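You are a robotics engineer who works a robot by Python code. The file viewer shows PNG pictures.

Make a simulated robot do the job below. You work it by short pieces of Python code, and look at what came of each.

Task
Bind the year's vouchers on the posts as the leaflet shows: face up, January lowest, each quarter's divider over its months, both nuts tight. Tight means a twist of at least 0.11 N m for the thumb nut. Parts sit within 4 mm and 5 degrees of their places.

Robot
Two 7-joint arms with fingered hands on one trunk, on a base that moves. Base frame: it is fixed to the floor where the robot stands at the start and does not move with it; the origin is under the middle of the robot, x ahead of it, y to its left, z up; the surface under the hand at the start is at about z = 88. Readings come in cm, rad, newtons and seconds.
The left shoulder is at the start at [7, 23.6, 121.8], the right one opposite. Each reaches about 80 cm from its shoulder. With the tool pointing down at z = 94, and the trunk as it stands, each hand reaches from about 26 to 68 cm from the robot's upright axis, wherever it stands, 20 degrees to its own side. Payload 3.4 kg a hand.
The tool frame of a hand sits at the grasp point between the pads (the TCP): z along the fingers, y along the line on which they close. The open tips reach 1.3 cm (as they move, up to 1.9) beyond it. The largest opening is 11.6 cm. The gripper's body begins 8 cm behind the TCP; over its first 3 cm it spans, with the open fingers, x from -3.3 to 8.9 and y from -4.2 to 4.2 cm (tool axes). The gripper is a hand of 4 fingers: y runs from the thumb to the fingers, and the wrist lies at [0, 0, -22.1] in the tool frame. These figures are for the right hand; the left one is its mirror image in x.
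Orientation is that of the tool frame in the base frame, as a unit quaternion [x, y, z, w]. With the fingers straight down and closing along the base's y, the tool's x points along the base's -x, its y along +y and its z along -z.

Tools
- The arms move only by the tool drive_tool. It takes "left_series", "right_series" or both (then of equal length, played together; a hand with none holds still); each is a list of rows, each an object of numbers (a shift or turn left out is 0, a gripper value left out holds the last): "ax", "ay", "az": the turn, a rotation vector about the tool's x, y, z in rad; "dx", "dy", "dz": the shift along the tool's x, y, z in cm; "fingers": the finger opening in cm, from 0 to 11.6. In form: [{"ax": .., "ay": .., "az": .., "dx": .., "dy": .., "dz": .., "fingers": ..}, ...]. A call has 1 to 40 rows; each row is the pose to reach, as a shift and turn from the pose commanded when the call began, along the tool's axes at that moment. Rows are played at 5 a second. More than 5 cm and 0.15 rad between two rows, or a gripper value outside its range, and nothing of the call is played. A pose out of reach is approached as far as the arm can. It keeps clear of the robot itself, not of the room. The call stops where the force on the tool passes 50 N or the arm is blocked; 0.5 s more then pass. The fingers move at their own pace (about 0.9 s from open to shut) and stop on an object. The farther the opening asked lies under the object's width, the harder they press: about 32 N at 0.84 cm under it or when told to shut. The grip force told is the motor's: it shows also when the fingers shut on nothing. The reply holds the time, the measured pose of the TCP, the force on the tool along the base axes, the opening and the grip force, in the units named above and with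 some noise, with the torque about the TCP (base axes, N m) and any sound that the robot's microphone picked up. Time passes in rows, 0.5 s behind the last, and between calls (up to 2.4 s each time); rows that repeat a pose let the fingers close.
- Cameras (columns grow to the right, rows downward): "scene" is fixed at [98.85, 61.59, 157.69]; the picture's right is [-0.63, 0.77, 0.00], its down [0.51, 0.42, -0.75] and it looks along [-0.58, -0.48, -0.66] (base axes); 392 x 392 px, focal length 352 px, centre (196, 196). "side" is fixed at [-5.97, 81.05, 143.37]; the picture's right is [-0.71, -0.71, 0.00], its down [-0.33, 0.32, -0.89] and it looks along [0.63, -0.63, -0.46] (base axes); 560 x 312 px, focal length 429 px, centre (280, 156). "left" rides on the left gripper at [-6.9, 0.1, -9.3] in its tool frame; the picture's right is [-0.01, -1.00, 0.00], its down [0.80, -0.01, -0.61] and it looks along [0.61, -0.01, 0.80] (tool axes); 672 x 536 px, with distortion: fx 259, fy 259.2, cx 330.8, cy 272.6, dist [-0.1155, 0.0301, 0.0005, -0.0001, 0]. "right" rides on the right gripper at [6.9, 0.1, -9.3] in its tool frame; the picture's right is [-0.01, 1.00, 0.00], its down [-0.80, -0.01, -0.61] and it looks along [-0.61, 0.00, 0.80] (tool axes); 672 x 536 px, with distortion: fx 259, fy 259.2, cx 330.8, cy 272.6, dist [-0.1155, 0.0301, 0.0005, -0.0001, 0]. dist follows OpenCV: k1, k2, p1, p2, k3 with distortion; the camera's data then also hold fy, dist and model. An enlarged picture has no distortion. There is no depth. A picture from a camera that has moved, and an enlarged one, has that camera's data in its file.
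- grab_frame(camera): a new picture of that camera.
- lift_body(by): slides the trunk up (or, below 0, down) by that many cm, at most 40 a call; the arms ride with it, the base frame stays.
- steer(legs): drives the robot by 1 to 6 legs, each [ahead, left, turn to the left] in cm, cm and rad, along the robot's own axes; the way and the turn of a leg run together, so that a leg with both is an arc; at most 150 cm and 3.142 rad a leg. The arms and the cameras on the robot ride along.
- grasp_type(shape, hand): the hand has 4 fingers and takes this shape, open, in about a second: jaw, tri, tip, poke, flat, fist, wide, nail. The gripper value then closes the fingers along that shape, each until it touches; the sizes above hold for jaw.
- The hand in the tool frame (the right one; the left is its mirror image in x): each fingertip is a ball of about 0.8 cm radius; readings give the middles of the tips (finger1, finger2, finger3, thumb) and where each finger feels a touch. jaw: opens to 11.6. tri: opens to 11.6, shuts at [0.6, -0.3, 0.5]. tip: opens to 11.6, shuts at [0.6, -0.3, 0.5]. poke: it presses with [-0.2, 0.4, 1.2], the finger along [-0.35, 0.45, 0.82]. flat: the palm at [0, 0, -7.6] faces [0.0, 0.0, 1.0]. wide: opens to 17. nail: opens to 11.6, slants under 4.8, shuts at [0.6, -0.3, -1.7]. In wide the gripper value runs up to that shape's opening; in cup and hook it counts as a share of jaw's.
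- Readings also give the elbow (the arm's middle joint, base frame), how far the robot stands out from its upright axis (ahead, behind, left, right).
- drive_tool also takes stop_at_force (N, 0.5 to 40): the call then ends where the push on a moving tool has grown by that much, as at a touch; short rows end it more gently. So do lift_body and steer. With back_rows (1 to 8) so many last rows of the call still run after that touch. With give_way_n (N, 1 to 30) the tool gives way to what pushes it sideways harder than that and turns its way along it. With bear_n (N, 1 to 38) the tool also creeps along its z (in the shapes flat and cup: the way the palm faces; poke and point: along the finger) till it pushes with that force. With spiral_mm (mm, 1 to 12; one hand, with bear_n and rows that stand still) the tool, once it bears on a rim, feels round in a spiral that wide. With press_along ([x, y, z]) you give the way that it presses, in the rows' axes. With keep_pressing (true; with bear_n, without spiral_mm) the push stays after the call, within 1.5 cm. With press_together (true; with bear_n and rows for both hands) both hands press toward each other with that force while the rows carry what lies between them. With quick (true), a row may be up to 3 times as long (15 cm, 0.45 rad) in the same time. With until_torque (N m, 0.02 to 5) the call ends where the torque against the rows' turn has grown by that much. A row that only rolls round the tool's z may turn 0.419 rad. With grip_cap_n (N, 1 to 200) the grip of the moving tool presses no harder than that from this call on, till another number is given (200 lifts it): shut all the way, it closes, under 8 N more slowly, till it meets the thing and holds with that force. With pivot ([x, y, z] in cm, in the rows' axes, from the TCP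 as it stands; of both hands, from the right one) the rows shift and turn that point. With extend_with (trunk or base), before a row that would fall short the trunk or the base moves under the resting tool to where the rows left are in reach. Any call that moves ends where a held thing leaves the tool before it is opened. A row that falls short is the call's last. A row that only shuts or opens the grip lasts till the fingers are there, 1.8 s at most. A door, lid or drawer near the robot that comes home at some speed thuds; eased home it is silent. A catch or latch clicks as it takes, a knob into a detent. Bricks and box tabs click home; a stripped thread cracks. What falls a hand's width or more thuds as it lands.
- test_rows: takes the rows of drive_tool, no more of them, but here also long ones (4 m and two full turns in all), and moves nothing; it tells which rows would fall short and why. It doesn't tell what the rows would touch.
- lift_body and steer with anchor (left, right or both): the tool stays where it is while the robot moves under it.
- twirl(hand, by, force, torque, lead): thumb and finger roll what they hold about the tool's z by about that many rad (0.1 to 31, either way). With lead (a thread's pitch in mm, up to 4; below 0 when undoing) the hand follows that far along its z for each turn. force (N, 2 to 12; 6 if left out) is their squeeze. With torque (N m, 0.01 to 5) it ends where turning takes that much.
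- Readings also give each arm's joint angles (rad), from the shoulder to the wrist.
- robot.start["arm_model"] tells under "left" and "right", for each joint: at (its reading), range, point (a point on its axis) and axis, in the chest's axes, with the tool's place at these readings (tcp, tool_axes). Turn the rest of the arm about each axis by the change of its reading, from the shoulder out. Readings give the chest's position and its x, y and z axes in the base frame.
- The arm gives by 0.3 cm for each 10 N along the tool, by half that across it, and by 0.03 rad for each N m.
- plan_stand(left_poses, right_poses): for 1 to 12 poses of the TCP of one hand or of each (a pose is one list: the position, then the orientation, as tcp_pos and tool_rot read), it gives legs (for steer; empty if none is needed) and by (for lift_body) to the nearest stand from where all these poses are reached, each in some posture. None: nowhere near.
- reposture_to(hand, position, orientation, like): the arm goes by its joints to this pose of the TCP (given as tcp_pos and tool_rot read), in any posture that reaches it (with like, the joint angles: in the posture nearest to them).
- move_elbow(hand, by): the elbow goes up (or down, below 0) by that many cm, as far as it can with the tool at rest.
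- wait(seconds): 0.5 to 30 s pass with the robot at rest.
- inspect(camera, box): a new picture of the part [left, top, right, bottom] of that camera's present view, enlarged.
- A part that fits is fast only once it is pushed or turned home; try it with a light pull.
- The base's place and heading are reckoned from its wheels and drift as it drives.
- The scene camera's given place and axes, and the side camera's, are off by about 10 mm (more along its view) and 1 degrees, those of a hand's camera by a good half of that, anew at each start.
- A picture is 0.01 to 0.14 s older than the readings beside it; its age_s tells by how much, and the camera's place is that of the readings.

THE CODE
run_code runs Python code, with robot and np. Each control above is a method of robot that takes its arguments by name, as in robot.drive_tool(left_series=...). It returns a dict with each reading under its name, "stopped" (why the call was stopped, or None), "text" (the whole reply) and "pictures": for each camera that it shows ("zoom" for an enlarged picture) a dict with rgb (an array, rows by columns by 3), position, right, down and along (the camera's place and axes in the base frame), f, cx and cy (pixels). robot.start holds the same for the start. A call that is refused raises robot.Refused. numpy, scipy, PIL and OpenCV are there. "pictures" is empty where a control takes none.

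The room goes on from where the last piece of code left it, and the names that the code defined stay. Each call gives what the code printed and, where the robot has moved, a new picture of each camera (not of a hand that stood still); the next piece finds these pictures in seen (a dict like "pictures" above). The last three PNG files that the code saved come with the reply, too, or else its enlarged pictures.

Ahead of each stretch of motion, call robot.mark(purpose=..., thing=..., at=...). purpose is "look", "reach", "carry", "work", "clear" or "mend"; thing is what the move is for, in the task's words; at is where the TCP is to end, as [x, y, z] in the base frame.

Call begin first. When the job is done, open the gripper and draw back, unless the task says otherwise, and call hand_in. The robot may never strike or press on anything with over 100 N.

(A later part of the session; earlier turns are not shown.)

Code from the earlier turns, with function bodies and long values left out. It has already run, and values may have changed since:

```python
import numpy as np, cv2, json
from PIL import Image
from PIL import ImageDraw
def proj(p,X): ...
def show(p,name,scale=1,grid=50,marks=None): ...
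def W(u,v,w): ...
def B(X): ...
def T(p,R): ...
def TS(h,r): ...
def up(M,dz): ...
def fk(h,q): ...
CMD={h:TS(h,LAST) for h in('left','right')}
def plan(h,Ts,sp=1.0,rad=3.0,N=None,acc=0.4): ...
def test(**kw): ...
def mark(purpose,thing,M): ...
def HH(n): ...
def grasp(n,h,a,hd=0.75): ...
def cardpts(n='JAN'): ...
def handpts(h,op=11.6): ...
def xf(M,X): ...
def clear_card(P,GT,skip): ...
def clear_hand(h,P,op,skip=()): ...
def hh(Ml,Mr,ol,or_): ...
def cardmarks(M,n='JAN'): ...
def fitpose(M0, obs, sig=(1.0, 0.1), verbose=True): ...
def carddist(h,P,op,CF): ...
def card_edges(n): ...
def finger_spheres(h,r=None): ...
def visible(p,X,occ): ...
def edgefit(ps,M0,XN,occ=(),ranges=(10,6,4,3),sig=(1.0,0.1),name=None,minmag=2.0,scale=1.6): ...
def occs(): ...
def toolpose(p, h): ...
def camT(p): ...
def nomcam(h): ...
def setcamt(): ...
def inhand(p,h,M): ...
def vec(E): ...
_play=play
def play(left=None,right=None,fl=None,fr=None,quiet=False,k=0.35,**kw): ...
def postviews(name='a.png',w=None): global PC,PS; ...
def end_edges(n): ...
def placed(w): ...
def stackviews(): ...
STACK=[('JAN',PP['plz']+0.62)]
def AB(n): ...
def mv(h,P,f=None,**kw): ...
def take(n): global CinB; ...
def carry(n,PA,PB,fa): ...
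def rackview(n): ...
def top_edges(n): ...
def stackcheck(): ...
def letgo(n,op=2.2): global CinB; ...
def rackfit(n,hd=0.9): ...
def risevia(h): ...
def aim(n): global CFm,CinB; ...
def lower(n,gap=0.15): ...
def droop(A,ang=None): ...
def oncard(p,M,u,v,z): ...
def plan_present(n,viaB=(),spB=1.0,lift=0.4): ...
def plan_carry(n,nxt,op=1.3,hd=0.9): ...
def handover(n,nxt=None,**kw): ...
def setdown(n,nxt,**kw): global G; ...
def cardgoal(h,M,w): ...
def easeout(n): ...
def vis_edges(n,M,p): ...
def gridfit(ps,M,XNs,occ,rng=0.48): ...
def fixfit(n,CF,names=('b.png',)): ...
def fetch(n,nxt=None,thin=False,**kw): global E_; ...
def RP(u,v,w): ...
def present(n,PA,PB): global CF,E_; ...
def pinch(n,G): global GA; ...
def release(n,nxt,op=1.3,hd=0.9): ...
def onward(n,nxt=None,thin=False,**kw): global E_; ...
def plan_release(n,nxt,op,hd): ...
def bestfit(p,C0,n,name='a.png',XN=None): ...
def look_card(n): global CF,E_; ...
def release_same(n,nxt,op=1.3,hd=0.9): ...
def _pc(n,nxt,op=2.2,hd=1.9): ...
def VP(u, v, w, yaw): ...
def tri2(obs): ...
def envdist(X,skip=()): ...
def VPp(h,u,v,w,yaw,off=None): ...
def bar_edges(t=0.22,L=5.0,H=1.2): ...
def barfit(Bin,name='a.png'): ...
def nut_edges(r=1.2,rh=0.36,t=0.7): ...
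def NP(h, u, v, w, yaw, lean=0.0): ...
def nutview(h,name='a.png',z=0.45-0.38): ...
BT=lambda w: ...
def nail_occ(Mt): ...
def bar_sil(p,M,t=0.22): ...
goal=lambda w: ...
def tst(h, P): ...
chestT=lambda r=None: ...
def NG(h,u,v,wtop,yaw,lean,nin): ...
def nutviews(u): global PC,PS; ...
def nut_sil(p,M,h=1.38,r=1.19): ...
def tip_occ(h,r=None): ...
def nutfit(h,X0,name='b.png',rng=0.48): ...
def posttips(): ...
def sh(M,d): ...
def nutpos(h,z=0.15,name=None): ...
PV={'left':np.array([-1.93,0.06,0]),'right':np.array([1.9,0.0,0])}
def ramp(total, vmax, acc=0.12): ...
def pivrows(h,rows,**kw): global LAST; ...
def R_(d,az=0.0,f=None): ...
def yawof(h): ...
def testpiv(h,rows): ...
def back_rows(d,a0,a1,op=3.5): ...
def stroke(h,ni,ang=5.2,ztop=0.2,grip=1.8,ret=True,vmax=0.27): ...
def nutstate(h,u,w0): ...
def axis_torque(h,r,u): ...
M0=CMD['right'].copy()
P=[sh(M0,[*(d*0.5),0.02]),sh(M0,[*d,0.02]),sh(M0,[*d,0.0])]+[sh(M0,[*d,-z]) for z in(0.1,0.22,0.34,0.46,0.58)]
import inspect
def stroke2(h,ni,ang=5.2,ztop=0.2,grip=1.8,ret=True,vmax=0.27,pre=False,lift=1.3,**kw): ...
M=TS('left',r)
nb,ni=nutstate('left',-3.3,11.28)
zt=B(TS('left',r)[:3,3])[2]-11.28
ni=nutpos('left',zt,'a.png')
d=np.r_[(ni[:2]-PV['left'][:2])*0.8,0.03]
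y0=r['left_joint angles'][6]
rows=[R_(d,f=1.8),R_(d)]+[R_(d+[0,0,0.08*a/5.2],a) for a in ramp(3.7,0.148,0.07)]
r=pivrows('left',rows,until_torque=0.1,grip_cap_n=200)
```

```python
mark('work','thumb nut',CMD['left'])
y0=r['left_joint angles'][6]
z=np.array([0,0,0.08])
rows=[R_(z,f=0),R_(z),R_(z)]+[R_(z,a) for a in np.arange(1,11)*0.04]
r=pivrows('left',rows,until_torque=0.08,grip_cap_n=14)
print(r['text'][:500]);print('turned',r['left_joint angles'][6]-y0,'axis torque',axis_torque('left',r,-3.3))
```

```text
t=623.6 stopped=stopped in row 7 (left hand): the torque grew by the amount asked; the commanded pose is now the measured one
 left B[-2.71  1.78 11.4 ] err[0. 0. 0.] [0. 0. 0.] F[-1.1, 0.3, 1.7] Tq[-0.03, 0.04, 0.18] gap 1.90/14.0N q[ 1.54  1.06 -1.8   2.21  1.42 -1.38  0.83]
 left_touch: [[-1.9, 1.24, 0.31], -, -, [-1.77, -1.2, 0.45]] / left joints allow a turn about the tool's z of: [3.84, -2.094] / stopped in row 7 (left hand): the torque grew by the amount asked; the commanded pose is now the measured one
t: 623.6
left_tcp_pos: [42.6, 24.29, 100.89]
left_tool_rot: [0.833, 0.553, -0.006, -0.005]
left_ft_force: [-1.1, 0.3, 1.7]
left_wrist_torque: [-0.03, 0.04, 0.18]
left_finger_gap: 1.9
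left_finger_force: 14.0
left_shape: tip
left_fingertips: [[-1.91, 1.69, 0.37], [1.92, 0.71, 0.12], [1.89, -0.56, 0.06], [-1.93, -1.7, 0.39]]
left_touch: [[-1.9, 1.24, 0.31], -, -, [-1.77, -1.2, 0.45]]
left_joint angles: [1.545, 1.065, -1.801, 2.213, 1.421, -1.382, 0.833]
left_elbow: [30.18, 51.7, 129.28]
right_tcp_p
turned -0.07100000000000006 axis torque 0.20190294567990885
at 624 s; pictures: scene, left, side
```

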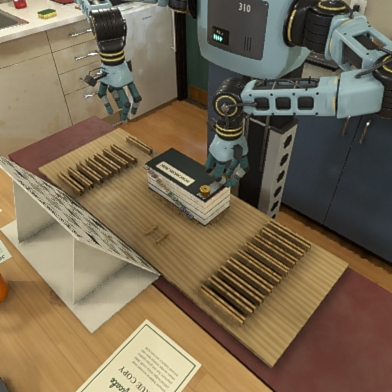

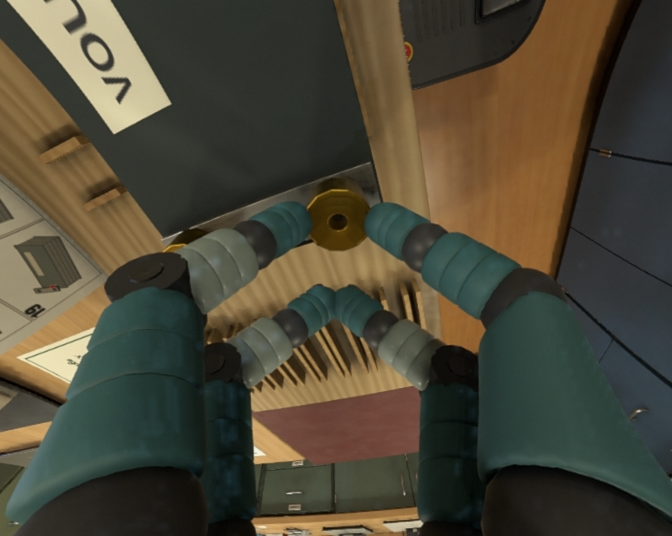

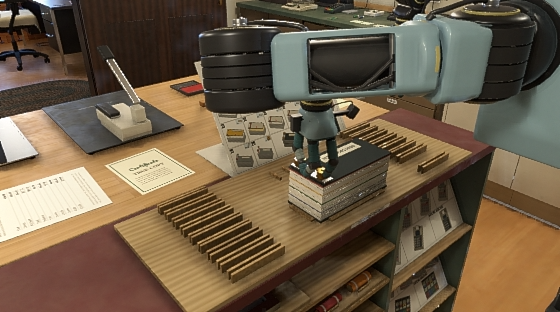

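```python
print(yawof(CMD['left']), B(CMD['left'][:3,3]))
M0=CMD['left'].copy()
LE=sh(M0,[0,16,11])
P=[M0,M0]+plan('left',[up(M0,4),LE])
print(len(P),test(left=P) if False else '')
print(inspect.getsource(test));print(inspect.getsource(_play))
```

```text
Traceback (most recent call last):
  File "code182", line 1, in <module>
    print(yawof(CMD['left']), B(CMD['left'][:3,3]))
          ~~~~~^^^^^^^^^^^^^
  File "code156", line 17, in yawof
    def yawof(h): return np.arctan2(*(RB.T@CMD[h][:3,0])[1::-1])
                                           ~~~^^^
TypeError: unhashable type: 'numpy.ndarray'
at 624 s; pictures: none, as the robot has not moved
```

```python
M0=CMD['left'].copy()
LE=sh(M0,[0,17,10])
P=[M0,M0]+list(plan('left',[up(M0,4),LE]))
print(len(P))
print(test(left=P))
```

```text
10
every row is in reach
left fingertips at the last pose, as now bent (base frame): [[44.7, 38.9, 110.5], [45.2, 42.8, 110.8], [44.2, 43.2, 110.8], [41.6, 40.2, 110.6]]
at 624 s; pictures: scene, side
```

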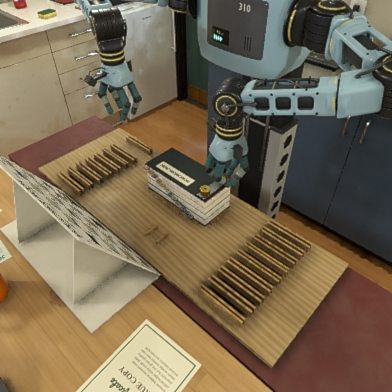

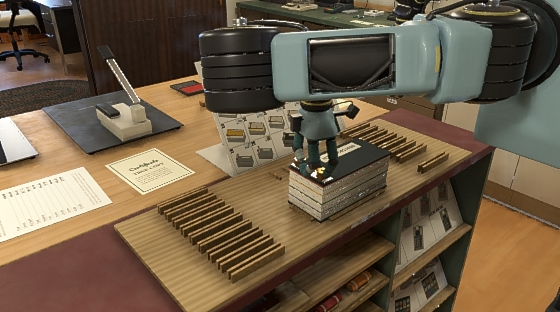

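```python
mark('clear','thumb nut',LE)
f=[3.5]*5+[6.0]*(len(P)-5)
r=mv('left',P,f)
nutviews(-3.3);n1=nutfit(None,W(-3.315,-0.03,11.28),rng=0.24)
nutviews(3.3);n2=nutfit(None,W(3.285,-0.03,11.25),rng=0.24)
print(n1,n2)
```

```text
t=626.9 stopped=None
 left B[-2.56 18.84 21.57] err[0.15 0.06 0.17] [-0.003  0.    -0.01 ] F[-0.6, -0.5, 0.7] Tq[-0.03, 0.02, -0.01] gap 5.95/0.1N q[ 1.68  1.56 -1.59  2.13  1.63 -1.66  0.23]
 left joints allow a turn about the tool's z of: [3.142, -2.618]
gridfit [0.045 0.075 0.015] score 1.649 single best [np.float64(0.841), np.float64(0.815)] median 1.1
nut top centre [-3.27   0.045 11.295]
gridfit [ 0.015 -0.06  -0.03 ] score 1.037 single best [np.float64(0.278), np.float64(0.836)] median 0.7
nut top centre [ 3.3  -0.09 11.22]
[-3.27   0.045 11.295] [ 3.3  -0.09 11.22]
at 627 s; pictures: scene, left, side, b.png
```

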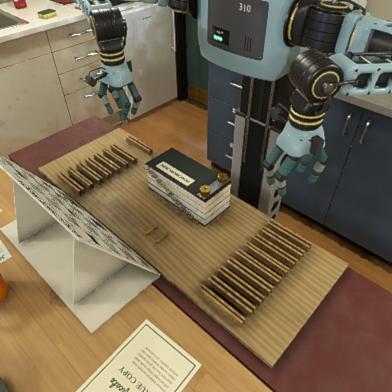

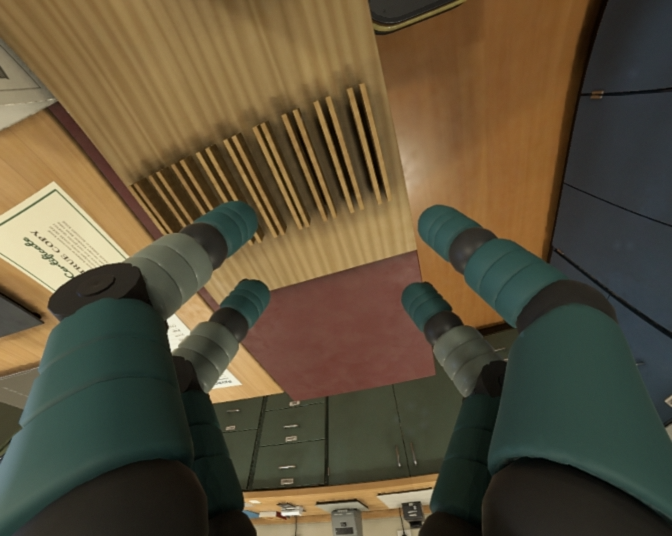

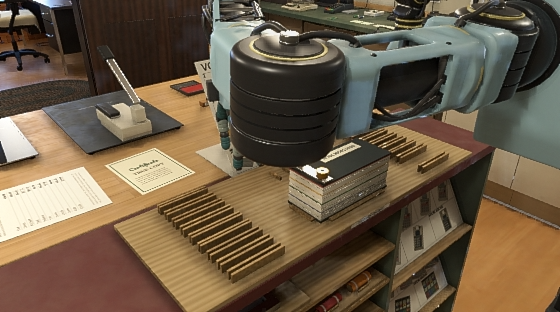

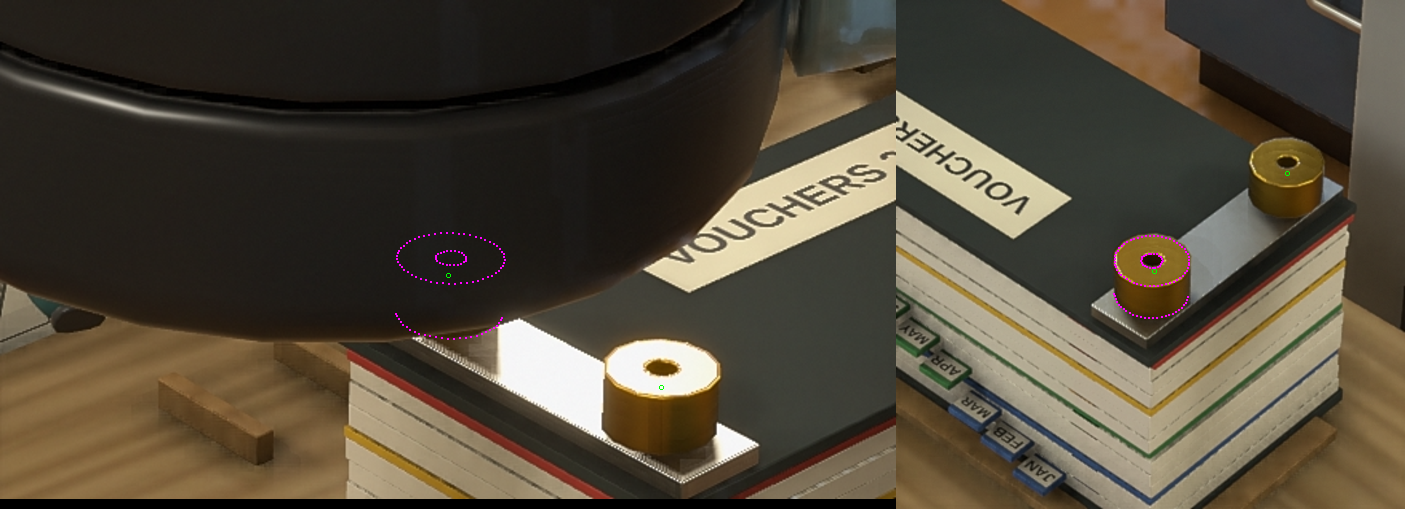

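```python
a,b=stackviews()
p=robot.grab_frame(camera='right')['pictures']['right'];show(p,'c.png',1.3,0)
print(STACK)
try:
    stackcheck()
except Exception as e: print('err',e)
```

```text
[('JAN', np.float64(1.0927450336340356)), ('FEB', np.float64(1.7127450336340355)), ('MAR', np.float64(2.3327450336340356)), ('Q1', np.float64(2.6327450336340354)), ('APR', np.float64(3.2527450336340356)), ('MAY', 3.83), ('JUN', 4.4), ('Q2', 4.7), ('JUL', 5.3), ('AUG', 5.8999999999999995), ('SEP', 6.499999999999999), ('Q3', 6.799999999999999), ('OCT', 7.399999999999999), ('NOV', 7.999999999999998), ('DEC', 8.57), ('Q4', 8.870000000000001), ('COV', 9.270000000000001)]
edgefit [ 0.013 -0.261 -0.236 -0.002  0.031 -0.004] n 208 inl 183 med 0.16
COV centre off [-0.02 -0.26  9.06] expected top 9.27 rot [-0.002  0.031 -0.004]
at 627 s; pictures: c.png, a.png, b.png
```

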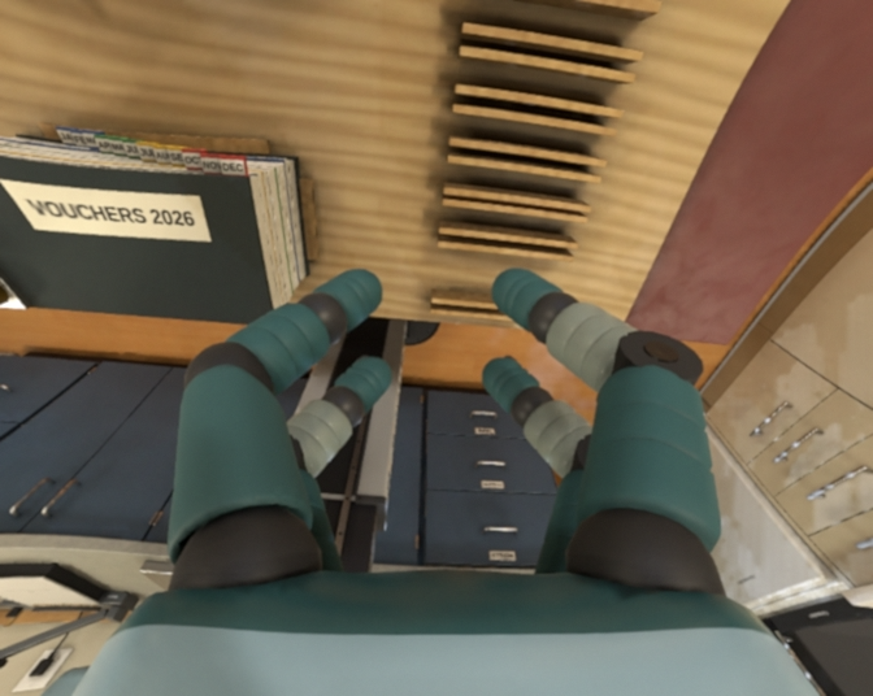

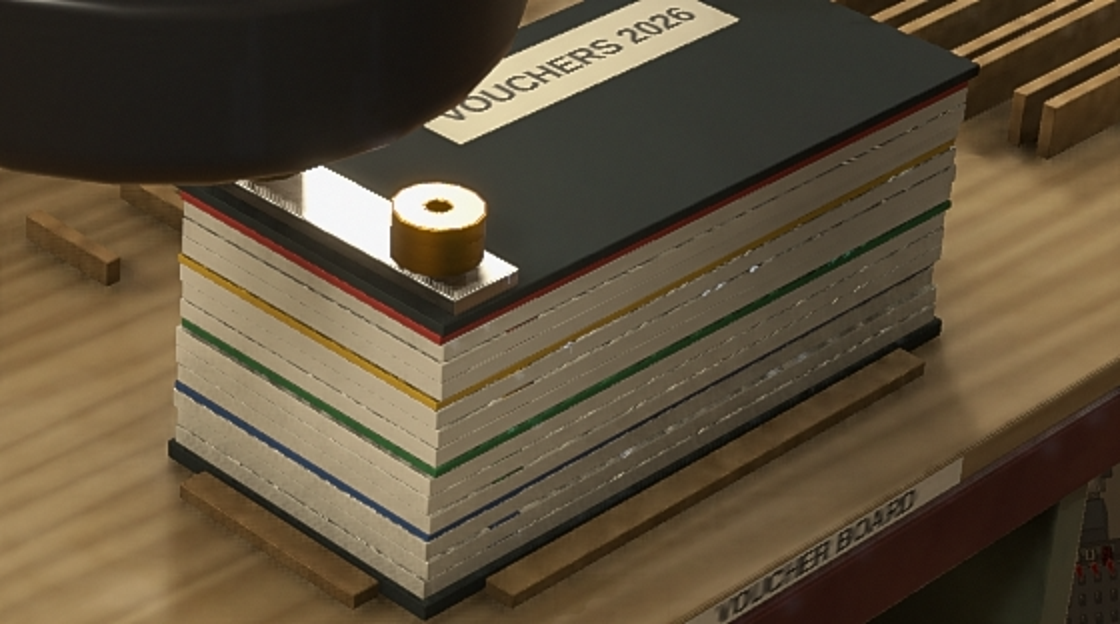

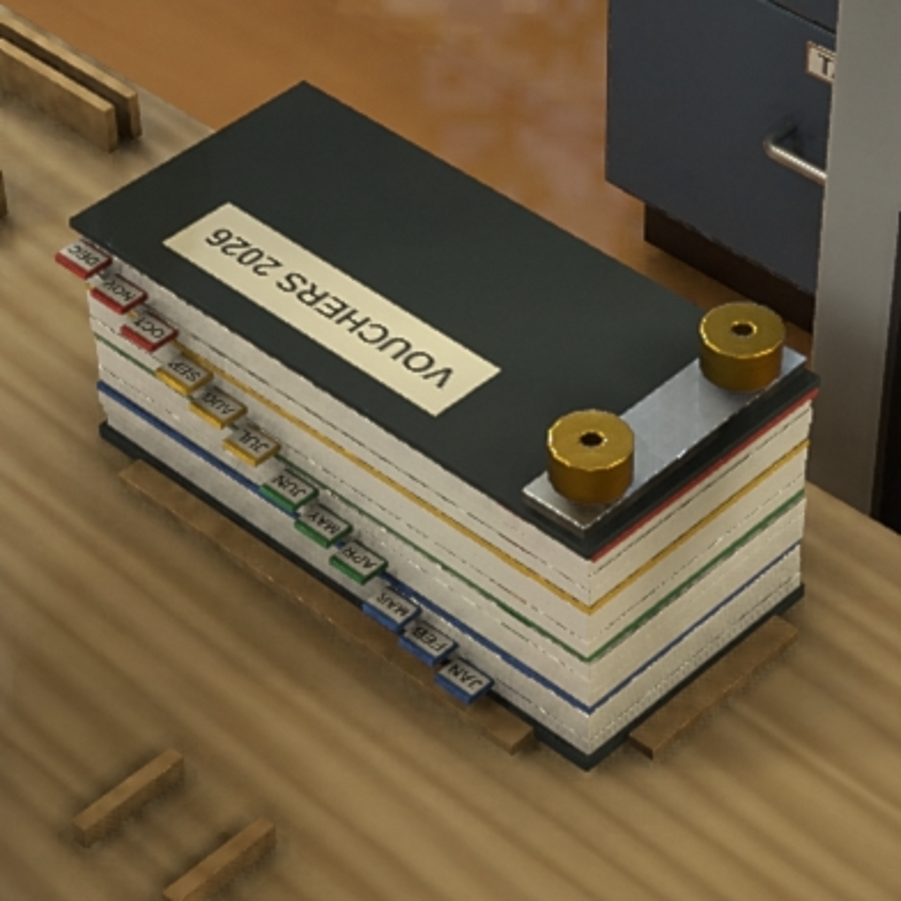

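```python
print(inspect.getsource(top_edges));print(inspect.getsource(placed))
E=top_edges('COV');print(E if not hasattr(E,'shape') else E.shape)
```

```text
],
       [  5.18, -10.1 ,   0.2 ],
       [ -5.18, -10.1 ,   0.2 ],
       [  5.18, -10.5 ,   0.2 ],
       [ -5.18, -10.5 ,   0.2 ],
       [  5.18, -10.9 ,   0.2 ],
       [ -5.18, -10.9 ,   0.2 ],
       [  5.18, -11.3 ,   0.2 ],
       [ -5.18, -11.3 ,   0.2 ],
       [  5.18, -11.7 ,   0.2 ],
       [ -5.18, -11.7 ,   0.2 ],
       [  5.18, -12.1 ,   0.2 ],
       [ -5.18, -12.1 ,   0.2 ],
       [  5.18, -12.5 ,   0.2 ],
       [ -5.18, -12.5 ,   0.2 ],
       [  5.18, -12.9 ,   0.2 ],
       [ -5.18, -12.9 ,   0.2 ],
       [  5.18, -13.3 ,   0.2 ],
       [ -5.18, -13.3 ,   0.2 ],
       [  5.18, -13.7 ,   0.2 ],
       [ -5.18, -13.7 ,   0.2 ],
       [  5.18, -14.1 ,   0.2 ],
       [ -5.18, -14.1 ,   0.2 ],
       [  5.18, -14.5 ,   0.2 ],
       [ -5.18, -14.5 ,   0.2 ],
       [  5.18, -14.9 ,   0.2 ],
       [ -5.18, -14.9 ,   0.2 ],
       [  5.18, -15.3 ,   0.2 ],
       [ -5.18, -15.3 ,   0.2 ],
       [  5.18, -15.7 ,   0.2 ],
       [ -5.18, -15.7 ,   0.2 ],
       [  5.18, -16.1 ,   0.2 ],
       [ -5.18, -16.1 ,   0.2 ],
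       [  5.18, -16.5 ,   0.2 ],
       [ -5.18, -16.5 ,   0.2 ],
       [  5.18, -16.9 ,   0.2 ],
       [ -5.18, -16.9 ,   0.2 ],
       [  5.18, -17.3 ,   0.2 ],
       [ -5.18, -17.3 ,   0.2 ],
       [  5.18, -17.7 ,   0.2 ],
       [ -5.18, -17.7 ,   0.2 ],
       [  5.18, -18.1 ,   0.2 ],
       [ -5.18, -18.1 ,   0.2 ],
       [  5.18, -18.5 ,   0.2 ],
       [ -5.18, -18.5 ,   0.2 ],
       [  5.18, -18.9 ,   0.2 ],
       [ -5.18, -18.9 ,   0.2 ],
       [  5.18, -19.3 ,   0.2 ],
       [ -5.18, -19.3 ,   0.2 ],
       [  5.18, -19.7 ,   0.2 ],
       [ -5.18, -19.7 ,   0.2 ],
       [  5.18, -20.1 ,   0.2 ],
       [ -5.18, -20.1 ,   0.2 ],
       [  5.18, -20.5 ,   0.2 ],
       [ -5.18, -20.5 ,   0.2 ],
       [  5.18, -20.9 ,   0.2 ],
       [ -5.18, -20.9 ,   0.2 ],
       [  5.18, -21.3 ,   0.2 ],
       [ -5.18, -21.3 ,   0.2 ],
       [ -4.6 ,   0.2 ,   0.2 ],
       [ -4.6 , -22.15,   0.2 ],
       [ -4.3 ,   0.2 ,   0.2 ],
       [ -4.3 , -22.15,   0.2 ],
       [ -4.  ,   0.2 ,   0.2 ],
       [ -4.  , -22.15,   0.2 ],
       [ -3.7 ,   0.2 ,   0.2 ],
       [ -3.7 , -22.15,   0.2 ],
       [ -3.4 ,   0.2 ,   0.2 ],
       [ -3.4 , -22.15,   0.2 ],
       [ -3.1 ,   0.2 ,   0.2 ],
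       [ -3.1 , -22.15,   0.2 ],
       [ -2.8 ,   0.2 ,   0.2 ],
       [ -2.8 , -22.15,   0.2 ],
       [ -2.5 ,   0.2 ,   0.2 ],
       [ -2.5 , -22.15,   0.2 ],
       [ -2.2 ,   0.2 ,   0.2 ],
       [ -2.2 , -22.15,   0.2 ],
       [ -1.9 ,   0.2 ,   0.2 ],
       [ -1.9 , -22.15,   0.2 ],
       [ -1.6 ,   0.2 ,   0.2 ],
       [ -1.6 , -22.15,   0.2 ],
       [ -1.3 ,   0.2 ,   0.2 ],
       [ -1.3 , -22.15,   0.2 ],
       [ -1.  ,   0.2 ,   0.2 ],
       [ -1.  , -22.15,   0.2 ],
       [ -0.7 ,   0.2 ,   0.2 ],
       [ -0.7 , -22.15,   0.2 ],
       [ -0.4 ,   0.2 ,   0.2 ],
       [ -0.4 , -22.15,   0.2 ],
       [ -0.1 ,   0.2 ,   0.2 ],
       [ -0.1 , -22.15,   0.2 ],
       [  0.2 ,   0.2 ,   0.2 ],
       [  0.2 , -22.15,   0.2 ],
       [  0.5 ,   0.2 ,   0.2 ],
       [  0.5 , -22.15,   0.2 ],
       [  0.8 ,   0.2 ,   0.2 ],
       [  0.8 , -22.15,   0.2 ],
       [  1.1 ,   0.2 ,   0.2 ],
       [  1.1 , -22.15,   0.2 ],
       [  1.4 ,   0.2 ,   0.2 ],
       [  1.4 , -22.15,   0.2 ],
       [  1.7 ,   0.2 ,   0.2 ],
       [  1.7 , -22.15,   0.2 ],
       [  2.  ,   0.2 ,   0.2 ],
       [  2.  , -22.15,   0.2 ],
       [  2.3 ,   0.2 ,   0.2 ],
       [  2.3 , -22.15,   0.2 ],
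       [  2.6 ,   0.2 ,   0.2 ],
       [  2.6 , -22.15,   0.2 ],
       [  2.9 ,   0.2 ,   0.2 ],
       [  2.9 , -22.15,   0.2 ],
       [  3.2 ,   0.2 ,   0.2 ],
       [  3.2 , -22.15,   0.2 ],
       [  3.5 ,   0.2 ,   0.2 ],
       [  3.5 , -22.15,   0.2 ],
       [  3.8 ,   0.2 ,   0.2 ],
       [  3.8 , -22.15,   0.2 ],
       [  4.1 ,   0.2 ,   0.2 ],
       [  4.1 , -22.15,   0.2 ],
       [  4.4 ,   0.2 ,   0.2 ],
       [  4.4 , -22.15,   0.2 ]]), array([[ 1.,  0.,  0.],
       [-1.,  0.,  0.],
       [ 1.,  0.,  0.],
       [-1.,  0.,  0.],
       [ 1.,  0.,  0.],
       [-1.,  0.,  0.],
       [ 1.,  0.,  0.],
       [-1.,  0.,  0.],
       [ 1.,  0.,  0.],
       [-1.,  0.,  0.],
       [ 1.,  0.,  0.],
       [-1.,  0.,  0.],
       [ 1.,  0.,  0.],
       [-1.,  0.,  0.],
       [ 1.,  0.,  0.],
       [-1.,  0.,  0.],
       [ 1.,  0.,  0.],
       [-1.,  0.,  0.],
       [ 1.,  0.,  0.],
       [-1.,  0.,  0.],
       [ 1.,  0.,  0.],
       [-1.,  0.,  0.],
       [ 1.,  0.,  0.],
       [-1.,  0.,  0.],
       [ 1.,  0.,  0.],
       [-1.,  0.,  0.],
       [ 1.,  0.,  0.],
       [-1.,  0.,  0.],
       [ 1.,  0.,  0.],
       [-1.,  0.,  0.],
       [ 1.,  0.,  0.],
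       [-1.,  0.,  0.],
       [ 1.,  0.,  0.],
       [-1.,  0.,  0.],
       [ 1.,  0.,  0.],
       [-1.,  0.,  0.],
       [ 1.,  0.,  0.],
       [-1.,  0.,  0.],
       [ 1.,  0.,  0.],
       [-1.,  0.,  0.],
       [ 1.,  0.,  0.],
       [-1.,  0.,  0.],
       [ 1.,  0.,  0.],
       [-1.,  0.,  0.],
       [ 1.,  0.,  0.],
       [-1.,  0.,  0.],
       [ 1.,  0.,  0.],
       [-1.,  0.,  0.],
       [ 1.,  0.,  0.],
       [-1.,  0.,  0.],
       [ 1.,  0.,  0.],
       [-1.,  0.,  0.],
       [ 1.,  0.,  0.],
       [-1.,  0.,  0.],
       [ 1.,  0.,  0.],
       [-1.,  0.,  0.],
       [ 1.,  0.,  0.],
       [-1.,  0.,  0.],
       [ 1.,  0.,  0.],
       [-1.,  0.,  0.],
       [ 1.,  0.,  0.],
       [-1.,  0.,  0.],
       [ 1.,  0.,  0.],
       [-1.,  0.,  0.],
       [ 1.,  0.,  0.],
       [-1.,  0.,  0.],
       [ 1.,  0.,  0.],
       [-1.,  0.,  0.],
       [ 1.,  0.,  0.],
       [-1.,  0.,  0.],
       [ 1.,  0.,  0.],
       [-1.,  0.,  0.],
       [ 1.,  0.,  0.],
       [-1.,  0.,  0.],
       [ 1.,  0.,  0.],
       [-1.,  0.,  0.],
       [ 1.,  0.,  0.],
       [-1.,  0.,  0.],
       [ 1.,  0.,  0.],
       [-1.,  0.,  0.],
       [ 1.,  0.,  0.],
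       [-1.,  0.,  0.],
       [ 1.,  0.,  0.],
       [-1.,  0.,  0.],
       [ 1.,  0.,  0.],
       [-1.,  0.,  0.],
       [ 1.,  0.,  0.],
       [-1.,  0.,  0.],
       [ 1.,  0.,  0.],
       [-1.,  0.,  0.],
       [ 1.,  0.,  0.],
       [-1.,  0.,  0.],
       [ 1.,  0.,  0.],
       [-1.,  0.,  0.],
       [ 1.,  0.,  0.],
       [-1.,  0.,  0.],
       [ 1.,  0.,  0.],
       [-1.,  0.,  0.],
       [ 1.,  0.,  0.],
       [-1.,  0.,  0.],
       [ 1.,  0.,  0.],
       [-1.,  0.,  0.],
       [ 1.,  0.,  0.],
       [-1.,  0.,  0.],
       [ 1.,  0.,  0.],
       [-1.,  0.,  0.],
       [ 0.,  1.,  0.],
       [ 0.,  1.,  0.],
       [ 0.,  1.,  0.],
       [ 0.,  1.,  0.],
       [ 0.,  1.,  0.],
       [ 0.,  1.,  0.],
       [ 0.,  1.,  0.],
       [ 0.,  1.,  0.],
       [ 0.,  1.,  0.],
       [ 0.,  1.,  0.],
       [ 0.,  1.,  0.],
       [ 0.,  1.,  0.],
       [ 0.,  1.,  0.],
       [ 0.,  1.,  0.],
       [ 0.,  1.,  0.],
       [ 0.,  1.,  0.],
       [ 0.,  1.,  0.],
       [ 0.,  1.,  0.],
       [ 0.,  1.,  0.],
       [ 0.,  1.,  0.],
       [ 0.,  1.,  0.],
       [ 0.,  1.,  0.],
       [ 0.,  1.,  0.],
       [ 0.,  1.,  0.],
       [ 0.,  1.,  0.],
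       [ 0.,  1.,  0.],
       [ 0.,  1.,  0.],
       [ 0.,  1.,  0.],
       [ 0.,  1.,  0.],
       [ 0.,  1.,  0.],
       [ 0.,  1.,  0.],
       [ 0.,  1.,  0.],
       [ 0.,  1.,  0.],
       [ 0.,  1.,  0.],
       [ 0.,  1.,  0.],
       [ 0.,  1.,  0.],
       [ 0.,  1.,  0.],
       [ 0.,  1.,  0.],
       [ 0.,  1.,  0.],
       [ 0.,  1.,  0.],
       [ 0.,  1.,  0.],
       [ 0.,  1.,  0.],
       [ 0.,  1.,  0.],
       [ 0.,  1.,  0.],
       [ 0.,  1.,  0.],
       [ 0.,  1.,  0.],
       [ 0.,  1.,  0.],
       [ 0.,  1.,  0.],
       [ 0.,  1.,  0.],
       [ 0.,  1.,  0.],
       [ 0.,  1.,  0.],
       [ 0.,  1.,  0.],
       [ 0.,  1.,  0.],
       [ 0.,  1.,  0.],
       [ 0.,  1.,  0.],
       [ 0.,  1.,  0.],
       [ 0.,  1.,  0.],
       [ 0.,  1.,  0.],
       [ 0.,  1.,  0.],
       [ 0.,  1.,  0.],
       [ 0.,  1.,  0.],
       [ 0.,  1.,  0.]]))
at 627 s; pictures: none, as the robot has not moved
```

```python
a,b=stackviews()
Mn=placed(9.27-0.2)
pts=xf(Mn,E[0])
def ov(p,name,s):
    im=Image.fromarray(p['rgb']).resize((int(p['rgb'].shape[1]*s),int(p['rgb'].shape[0]*s)),Image.BICUBIC);d=ImageDraw.Draw(im)
    for u,v in proj(p,pts): d.ellipse([u*s-1,v*s-1,u*s+1,v*s+1],fill=(255,0,255))
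    im.save(name)
ov(a,'a.png',2);ov(b,'b.png',2.6)
```

```text
at 627 s; pictures: a.png, b.png
```

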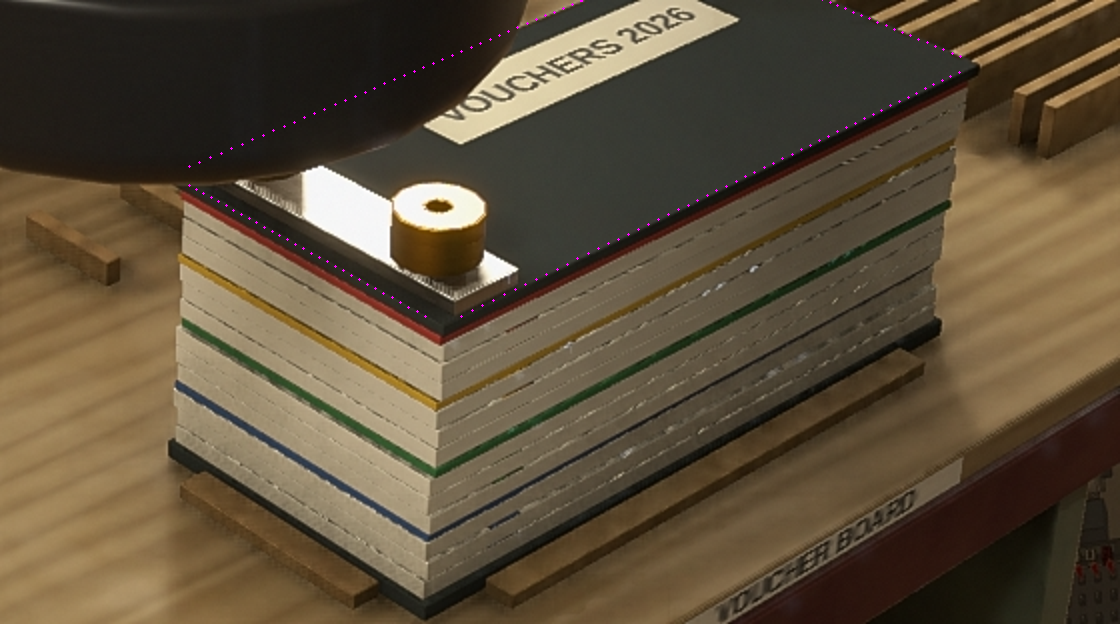

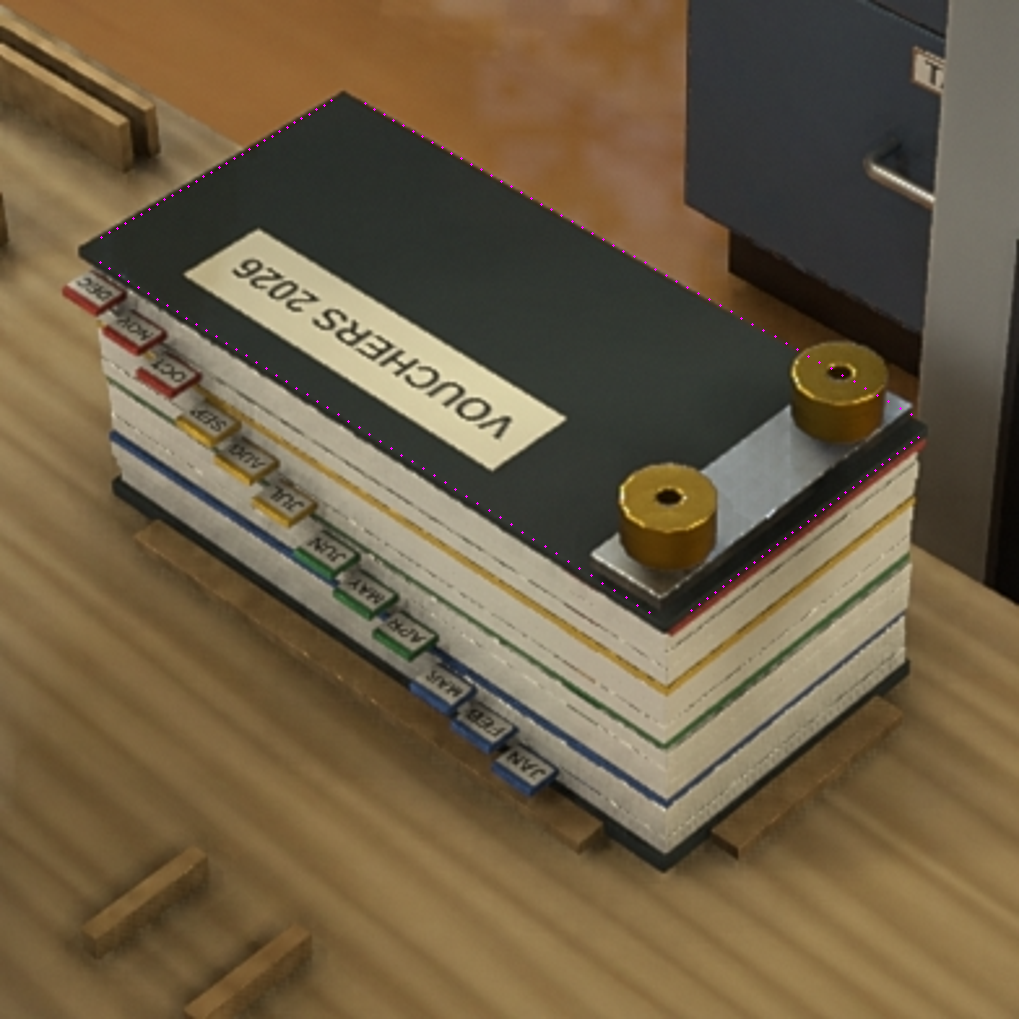

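Request:
hand_in()

```text
Handed in.
```

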